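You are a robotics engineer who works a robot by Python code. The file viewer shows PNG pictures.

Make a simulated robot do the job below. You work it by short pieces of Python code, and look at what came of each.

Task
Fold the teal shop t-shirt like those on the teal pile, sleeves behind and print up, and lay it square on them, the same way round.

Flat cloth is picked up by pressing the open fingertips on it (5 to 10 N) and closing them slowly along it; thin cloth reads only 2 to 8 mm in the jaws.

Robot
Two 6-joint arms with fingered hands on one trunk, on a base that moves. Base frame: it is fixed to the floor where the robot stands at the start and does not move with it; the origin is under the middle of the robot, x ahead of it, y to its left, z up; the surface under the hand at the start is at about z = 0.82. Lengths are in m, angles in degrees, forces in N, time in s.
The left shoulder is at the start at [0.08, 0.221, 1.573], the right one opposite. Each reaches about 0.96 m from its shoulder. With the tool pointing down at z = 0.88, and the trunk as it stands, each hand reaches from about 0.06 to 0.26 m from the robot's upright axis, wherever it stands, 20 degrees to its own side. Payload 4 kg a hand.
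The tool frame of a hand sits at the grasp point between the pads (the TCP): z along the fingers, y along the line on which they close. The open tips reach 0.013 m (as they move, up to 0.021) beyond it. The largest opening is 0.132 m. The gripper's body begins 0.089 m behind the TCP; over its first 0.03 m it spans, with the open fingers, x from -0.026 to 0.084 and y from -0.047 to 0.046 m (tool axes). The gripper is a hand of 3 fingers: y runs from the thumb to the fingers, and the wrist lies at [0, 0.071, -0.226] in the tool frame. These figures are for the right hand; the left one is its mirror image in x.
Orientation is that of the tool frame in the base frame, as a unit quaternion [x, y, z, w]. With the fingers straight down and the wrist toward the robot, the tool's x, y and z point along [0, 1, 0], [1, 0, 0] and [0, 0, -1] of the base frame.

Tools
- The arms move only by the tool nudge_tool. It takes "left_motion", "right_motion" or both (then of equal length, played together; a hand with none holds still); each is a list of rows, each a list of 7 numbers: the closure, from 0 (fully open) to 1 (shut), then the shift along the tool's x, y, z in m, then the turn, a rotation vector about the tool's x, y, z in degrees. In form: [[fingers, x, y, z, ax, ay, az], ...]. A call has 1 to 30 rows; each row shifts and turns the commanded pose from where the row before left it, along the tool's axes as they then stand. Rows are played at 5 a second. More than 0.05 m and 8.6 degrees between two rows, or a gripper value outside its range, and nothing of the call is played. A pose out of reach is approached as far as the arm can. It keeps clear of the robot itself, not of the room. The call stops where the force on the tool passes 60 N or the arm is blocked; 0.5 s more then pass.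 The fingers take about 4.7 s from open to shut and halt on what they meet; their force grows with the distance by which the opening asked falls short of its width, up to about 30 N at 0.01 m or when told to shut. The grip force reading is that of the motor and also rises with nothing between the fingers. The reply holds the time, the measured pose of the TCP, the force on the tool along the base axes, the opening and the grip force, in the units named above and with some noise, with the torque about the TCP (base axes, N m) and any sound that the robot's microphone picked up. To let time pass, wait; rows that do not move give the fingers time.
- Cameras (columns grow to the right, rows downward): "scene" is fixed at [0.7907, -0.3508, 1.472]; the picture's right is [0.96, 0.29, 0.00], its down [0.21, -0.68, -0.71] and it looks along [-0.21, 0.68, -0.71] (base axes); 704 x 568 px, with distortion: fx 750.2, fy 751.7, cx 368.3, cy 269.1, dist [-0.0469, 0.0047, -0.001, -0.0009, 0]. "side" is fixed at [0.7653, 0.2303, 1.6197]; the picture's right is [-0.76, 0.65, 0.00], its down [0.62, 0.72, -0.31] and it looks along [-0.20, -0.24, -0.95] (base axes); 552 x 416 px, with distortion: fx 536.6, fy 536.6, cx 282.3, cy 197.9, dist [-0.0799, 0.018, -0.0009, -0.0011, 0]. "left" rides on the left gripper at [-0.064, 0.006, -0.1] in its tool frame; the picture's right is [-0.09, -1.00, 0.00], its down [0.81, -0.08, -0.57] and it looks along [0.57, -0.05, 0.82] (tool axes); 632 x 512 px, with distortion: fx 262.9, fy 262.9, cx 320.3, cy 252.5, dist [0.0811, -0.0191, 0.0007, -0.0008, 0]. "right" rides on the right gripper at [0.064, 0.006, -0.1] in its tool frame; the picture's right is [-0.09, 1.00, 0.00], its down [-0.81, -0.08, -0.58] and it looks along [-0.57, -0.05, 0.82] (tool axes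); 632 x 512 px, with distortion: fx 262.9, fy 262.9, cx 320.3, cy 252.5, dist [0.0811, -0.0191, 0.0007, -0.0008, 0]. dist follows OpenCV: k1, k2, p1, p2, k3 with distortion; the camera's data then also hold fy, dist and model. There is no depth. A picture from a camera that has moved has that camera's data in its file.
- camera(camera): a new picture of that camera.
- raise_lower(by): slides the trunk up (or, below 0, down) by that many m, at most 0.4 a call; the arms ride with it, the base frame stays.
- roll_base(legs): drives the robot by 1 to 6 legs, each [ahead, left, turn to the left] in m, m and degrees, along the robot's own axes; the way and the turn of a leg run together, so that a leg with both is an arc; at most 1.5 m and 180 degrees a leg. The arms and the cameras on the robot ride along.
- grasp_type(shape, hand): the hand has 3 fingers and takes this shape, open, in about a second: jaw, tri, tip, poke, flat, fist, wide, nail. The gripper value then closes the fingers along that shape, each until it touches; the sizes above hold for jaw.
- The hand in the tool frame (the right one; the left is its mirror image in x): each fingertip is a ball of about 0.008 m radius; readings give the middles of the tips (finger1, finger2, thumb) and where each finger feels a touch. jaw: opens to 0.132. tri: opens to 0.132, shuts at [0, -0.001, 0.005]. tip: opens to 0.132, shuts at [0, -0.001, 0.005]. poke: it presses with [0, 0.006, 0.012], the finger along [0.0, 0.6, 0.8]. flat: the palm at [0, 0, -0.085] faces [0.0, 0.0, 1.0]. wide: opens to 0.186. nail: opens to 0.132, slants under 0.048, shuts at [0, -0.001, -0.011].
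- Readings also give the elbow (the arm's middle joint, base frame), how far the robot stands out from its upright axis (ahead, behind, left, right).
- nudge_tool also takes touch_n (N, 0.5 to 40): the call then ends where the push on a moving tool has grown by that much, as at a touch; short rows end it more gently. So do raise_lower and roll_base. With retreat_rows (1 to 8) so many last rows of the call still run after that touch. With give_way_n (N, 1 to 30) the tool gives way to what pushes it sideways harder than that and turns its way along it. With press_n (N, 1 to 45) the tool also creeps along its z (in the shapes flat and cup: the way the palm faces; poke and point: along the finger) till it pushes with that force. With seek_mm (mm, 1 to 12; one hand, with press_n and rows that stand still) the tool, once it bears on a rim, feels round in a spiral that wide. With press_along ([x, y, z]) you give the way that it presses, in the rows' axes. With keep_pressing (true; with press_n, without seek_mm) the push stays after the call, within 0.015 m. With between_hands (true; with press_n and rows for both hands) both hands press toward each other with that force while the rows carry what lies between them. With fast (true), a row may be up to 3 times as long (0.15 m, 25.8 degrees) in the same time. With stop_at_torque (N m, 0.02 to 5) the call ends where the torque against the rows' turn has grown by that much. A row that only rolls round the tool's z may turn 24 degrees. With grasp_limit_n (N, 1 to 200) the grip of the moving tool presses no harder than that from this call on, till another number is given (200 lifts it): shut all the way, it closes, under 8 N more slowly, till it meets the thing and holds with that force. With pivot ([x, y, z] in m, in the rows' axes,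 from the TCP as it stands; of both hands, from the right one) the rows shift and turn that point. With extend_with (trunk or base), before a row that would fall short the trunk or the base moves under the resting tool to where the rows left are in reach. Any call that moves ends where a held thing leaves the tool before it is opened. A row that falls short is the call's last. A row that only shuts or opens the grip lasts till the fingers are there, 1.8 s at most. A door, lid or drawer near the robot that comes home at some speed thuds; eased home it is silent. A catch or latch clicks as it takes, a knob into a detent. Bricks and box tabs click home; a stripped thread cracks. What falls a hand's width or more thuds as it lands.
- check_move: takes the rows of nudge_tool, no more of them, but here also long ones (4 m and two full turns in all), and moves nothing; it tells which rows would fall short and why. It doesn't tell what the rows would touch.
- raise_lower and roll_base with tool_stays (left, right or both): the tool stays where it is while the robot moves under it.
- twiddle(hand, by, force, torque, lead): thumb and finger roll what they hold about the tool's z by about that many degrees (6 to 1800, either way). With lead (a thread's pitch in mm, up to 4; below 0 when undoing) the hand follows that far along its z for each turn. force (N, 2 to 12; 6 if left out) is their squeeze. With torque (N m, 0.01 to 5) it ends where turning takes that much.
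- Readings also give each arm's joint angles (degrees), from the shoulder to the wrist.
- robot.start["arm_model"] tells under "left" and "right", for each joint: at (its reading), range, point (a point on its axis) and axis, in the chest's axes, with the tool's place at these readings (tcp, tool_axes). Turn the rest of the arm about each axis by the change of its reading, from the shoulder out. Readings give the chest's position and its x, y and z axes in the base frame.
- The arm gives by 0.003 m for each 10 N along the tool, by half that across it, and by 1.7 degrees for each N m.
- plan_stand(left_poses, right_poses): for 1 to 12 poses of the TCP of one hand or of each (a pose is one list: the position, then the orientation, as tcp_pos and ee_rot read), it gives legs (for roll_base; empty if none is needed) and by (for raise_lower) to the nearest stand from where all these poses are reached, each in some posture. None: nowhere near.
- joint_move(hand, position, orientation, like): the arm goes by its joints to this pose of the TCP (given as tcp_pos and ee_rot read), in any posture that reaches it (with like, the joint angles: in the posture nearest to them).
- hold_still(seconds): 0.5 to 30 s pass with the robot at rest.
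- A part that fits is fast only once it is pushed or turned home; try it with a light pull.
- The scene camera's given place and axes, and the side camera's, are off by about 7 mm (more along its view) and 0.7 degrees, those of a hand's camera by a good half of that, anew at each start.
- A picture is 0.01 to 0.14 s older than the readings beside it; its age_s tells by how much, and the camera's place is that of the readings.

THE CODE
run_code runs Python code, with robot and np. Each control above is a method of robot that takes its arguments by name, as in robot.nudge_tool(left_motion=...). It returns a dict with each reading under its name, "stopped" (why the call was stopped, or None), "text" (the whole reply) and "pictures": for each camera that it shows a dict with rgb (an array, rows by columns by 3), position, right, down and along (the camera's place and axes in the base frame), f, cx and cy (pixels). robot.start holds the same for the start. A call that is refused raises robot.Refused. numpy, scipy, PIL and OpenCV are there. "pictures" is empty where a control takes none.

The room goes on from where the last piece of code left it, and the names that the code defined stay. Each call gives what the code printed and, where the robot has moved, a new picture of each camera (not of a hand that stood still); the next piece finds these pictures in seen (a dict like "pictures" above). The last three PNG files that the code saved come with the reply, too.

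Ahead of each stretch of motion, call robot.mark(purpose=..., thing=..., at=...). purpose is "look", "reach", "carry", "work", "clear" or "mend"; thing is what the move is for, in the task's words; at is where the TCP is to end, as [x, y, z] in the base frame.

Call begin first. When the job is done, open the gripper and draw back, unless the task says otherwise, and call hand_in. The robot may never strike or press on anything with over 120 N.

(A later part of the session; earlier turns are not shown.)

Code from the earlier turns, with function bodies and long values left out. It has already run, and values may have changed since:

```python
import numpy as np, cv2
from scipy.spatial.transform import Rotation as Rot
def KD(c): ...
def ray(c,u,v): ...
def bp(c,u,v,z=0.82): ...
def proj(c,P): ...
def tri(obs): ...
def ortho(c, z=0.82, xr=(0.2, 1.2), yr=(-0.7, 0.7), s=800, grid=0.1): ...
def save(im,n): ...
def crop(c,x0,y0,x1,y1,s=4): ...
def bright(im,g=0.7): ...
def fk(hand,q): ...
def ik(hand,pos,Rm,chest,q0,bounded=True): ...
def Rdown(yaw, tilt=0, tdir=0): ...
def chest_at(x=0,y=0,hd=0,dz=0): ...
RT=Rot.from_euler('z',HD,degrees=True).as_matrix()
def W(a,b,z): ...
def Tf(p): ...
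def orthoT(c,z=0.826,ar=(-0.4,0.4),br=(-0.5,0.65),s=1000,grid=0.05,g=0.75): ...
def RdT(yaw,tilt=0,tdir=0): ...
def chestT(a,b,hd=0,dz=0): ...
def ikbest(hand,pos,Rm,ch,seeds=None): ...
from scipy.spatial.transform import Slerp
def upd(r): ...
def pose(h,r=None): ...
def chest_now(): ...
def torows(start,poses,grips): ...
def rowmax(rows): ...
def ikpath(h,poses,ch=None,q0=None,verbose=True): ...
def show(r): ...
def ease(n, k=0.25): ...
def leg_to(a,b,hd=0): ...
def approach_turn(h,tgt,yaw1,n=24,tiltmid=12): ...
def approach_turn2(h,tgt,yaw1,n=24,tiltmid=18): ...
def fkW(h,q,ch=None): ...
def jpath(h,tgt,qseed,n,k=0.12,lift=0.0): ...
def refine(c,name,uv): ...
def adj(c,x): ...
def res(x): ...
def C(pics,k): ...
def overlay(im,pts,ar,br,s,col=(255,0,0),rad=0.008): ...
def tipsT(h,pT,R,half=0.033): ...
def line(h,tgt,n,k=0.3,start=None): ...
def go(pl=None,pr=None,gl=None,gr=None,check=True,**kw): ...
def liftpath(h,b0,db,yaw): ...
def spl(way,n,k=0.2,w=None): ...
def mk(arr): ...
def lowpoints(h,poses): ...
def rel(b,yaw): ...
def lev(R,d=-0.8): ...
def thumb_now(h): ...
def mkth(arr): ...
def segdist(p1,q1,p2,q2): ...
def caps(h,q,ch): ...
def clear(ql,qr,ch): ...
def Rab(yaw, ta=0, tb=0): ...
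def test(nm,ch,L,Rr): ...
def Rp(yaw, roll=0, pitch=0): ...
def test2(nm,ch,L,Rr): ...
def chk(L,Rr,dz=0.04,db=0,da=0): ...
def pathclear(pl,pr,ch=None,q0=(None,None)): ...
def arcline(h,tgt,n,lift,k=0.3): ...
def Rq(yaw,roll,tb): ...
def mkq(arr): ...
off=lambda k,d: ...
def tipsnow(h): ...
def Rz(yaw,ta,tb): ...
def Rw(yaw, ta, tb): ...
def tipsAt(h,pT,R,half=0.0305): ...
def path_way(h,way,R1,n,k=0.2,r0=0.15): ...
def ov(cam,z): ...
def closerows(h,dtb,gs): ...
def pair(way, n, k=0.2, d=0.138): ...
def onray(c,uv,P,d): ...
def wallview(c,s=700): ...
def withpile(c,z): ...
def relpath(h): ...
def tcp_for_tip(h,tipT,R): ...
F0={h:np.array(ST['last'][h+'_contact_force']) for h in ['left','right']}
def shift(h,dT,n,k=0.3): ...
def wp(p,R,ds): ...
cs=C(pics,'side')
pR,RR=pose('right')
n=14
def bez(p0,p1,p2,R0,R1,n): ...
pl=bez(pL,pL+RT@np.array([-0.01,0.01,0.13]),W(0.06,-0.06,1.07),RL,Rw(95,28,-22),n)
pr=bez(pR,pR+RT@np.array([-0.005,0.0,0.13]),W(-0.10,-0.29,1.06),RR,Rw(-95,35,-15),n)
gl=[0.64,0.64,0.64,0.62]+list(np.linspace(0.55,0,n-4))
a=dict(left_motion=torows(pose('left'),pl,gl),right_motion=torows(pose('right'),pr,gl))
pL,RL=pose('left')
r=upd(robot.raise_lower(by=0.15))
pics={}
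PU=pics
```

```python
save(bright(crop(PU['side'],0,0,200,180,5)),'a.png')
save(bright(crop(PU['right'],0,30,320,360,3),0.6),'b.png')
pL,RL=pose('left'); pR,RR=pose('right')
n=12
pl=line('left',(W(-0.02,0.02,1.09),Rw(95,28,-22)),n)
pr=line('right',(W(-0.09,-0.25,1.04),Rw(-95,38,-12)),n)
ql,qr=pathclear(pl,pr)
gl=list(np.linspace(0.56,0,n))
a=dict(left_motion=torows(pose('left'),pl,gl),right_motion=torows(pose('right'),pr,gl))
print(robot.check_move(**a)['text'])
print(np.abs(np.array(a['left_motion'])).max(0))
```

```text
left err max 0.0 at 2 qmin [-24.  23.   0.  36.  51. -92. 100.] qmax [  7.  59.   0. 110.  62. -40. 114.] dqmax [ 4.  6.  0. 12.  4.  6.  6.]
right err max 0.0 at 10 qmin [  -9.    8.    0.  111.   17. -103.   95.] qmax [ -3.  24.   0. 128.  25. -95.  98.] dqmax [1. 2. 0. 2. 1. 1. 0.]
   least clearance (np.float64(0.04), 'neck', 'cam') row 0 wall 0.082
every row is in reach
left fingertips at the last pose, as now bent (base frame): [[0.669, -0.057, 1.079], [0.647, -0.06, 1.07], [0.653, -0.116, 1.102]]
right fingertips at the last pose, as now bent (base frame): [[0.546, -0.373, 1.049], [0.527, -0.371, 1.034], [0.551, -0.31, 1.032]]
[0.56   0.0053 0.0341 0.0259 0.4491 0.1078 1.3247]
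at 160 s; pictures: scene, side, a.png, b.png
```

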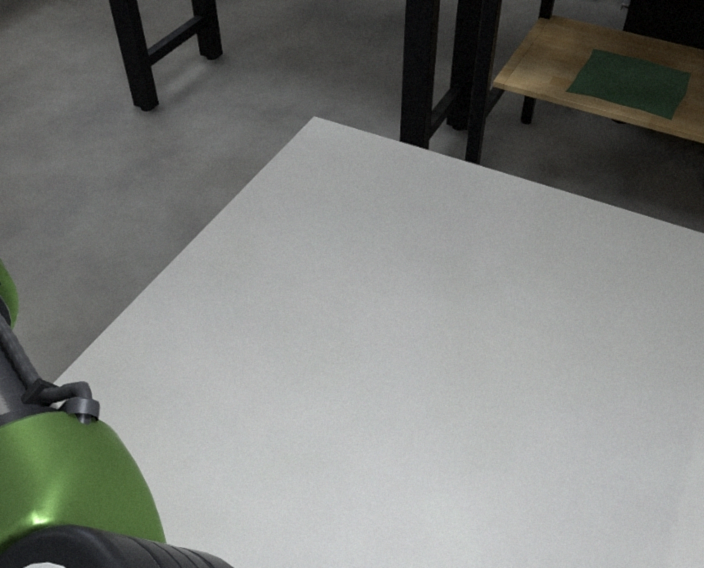

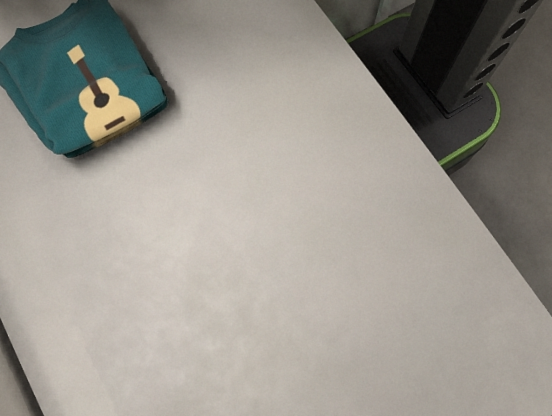

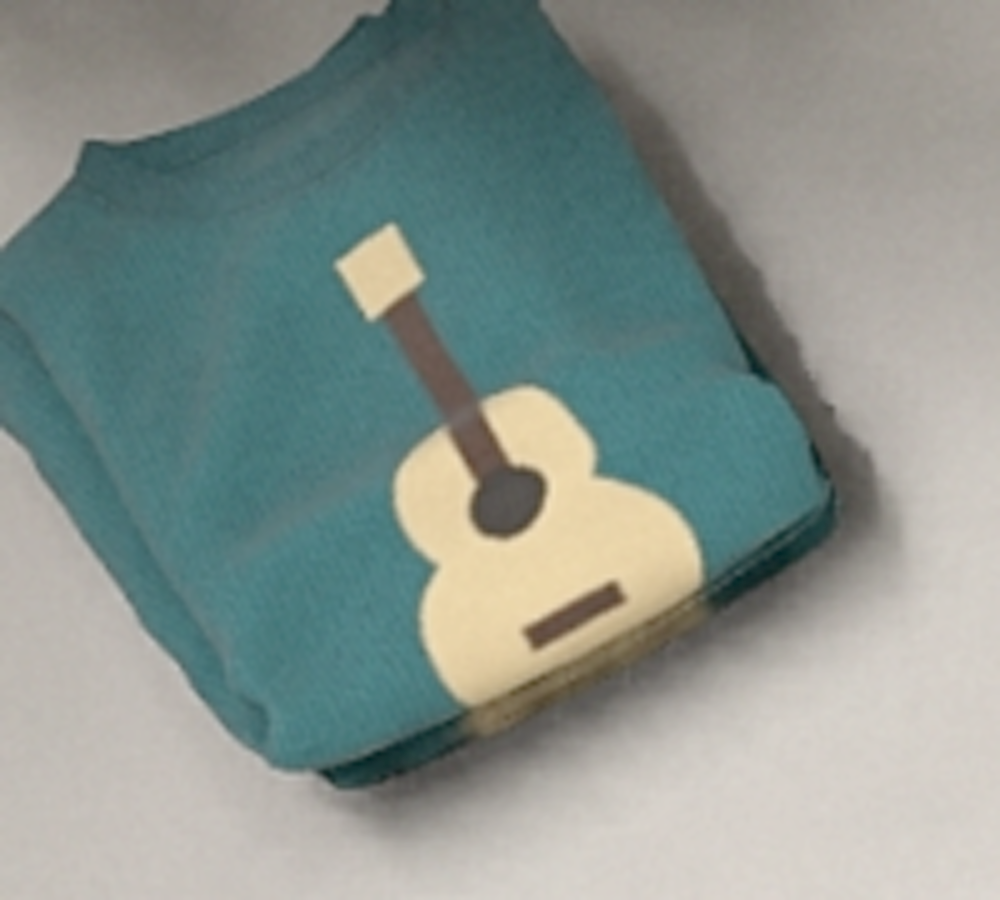

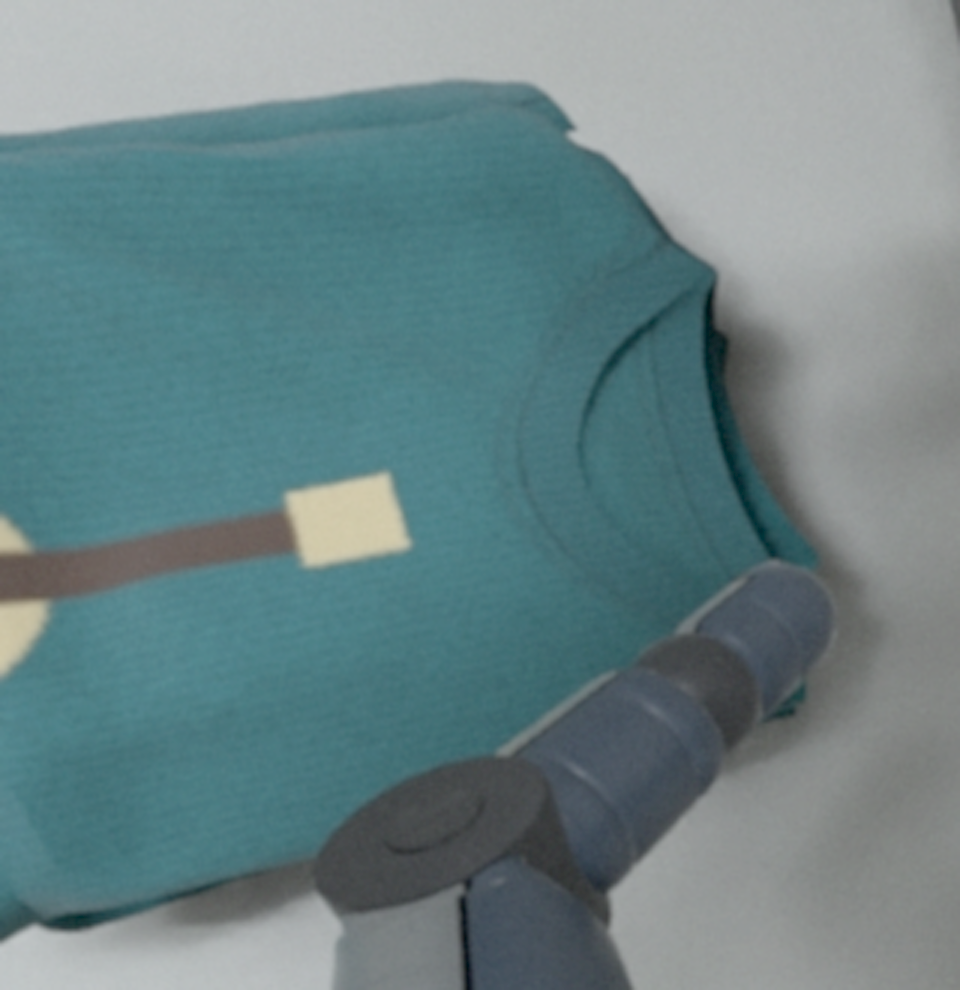

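```python
n=13
pl=line('left',(W(-0.06,0.04,1.09),Rw(95,28,-22)),n)
pr=line('right',(W(-0.11,-0.24,1.06),Rw(-95,42,-10)),n)
ql,qr=pathclear(pl,pr)
gl=list(np.linspace(0.5,0,n-3))+[0,0,0]
robot.mark(purpose='clear',thing='folded teal t-shirt on the pile',at=[float(x) for x in pl[-1][0]])
r=go(pl,pr,gl,gl)
pics={}
for k in ['side','left','right']:
    pics[k]=robot.camera(camera=k)['pictures'][k]
PE=pics
save(np.hstack([withpile(C(pics,'left'),0.895),withpile(C(pics,'right'),0.895)]),'a.png')
save(withpile(C(pics,'side'),0.895),'b.png')
```

```text
left err max 0.0 at 2 qmin [-24.  18.   0.  37.  50. -95. 101.] qmax [ 10.  59.   0. 117.  64. -40. 115.] dqmax [ 4.  6.  0. 12.  5.  6.  6.]
right err max 0.0 at 11 qmin [ -10.    5.    0.  111.   17. -103.   95.] qmax [ -3.  24.   0. 134.  25. -93.  98.] dqmax [1. 2. 0. 3. 1. 1. 0.]
   least clearance (np.float64(0.039), 'neck', 'cam') row 0 wall 0.082
t 164.0 stopped None
  left T [-0.0604  0.0406  1.0914] z-axis [ 0.47 -0.33 -0.82] yaw 94.6 F [0.7, 2.6, -1.7] w 0.132 g 0.2 q [10.4, 18.1, 0.0, 118.3, 64.5, -95.1, 112.1]
     tips [[-0.0125, 0.0746, 0.0058], [0.0111, 0.0742, 0.0058], [-0.0002, -0.0749, 0.0051]]
  right T [-0.1105 -0.2401  1.0611] z-axis [ 0.67 -0.13 -0.73] yaw -93.7 F [-1.4, -0.1, 0.7] w 0.1314 g 0.0 q [-10.1, 4.4, 0.0, 134.9, 25.6, -93.5, 98.3]
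     tips [[0.0125, 0.0739, 0.0054], [-0.0119, 0.0737, 0.0046], [0.0002, -0.075, 0.0038]]
  base [-0.6593 -0.1225] 0.40000000000000036 chest z 1.3712
at 164 s; pictures: scene, right, left, side, a.png, b.png
```

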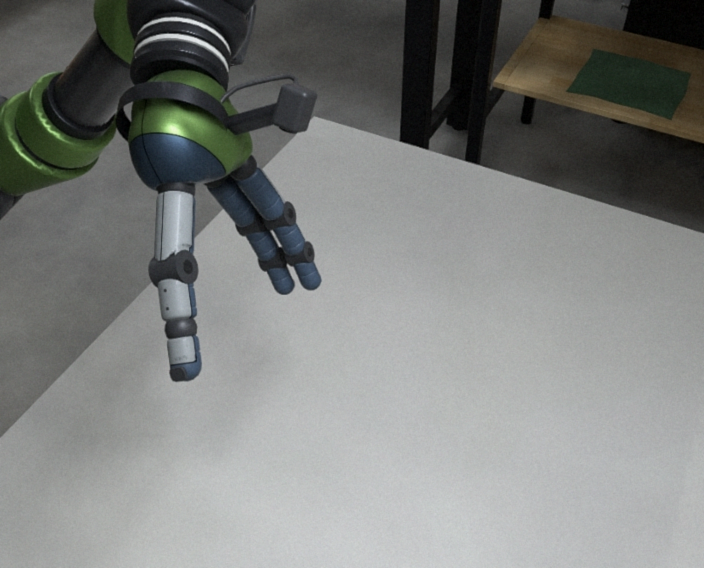

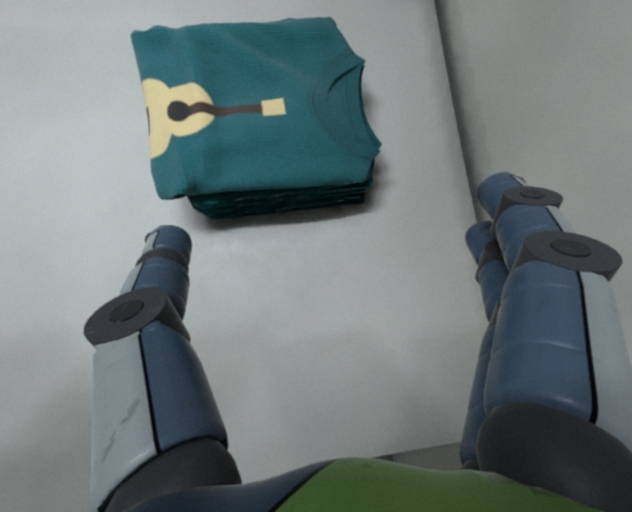

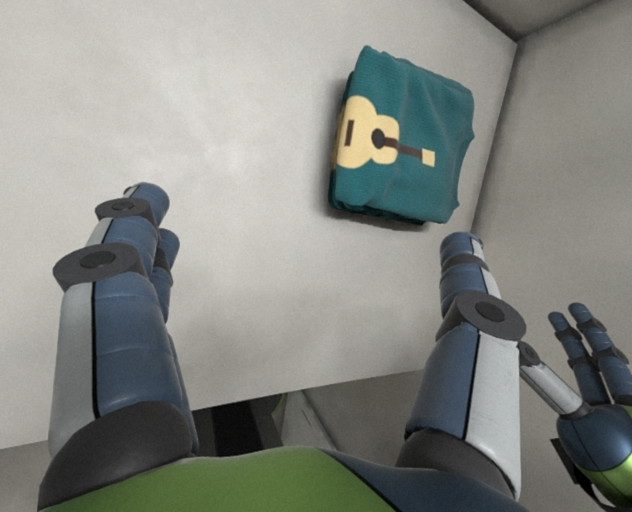

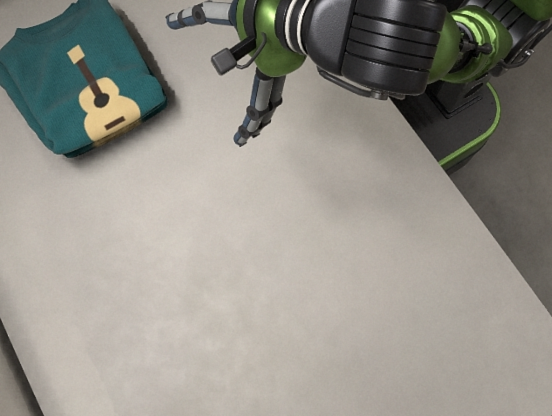

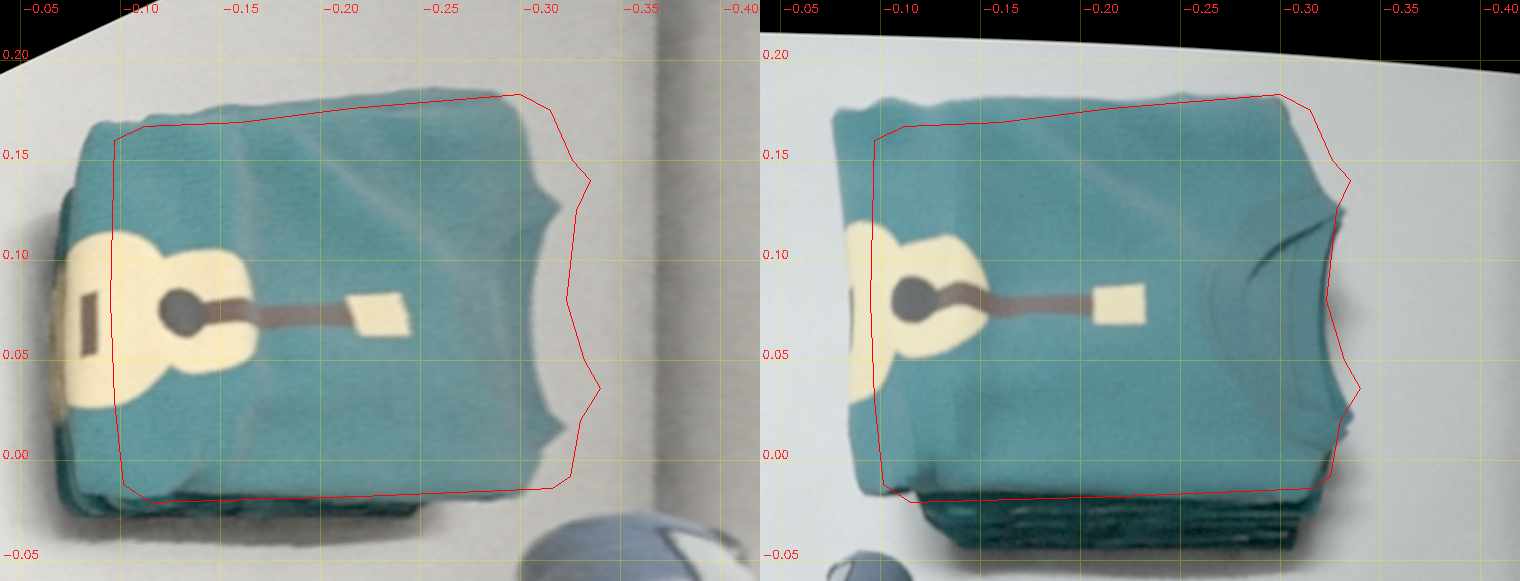

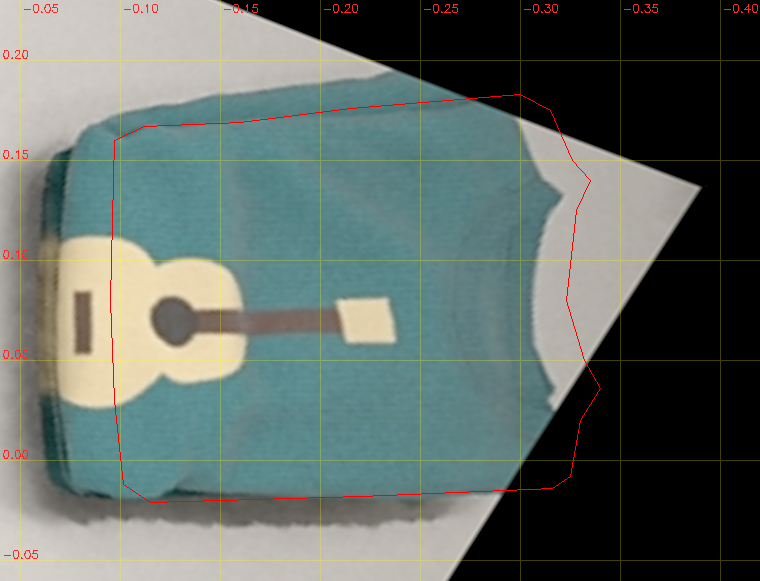

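```python
save(bright(crop(PE['right'],120,0,400,230,4),0.55),'a.png')
save(bright(crop(PE['left'],310,30,490,240,5),0.6),'b.png')
cl,cr,cs=C(PE,'left'),C(PE,'right'),C(PE,'side')
for name,obs in dict(head=[(cl,428.5,157),(cr,273.5,106.5),(cs,76,54.3)],hole=[(cl,378,138),(cr,178,110),(cs,101.5,100.3)],
      collar_far=[(cl,474,137),(cr,364.5,61),(cs,17,28)],collar_near=[(cl,459,204),(cr,379,150),(cs,72.5,3)],
      fold_far=[(cl,366,46),(cr,132,33),(cs,55,152)],fold_near=[(cl,334,204),(cr,160,198),(cs,165,97)]).items():
    print(name,tri(obs))
```

```text
head (array([ 0.7038, -0.3367,  0.9032]), [np.float64(0.0016540232897474185), np.float64(0.0019295740730744537), np.float64(0.003118091340661446)])
hole (array([ 0.7196, -0.2397,  0.9066]), [np.float64(0.001364750341643773), np.float64(0.002097720585318349), np.float64(0.0026017661718321645)])
collar_far (array([ 0.7478, -0.462 ,  0.882 ]), [np.float64(0.0015452397654196132), np.float64(0.0014048226890344979), np.float64(0.002459426242108501)])
collar_near (array([ 0.6416, -0.4508,  0.8736]), [np.float64(0.008283516694127952), np.float64(0.0016376434166354666), np.float64(0.008710608430664318)])
fold_far (array([ 0.818 , -0.2166,  0.9026]), [np.float64(0.0020526264335603336), np.float64(0.0008346113927050016), np.float64(0.001779180293015019)])
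fold_near (array([ 0.6393, -0.1908,  0.8859]), [np.float64(0.005034501833016676), np.float64(0.004630922470443766), np.float64(0.0010934955338743454)])
at 164 s; pictures: a.png, b.png
```

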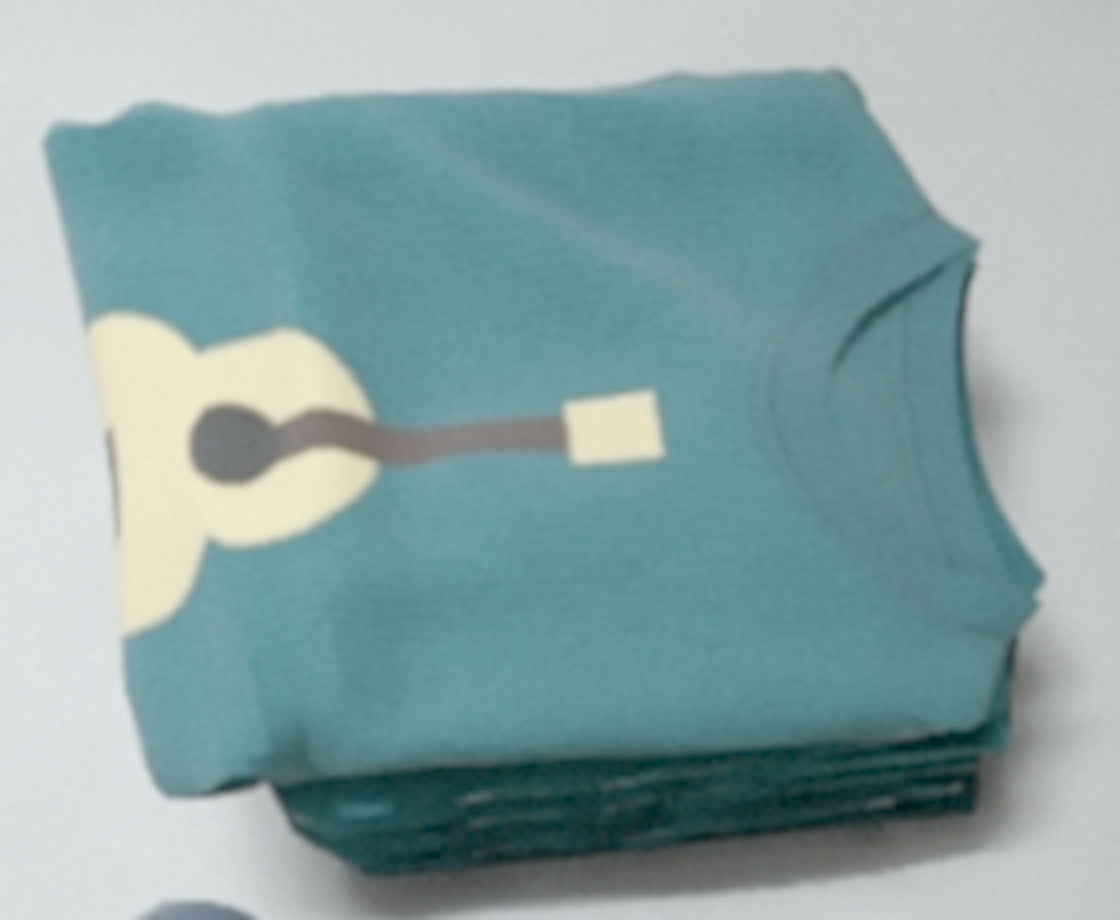

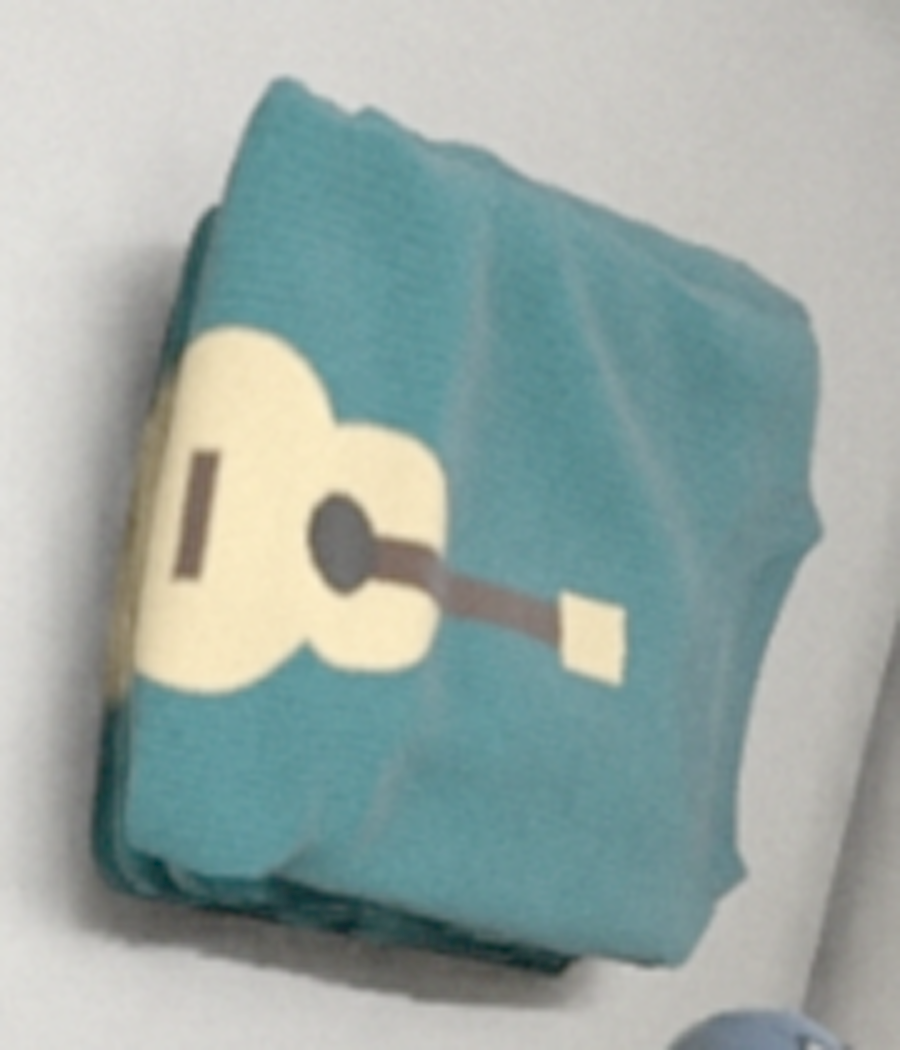

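Request:
hand_in()

```text
Handed in.
```

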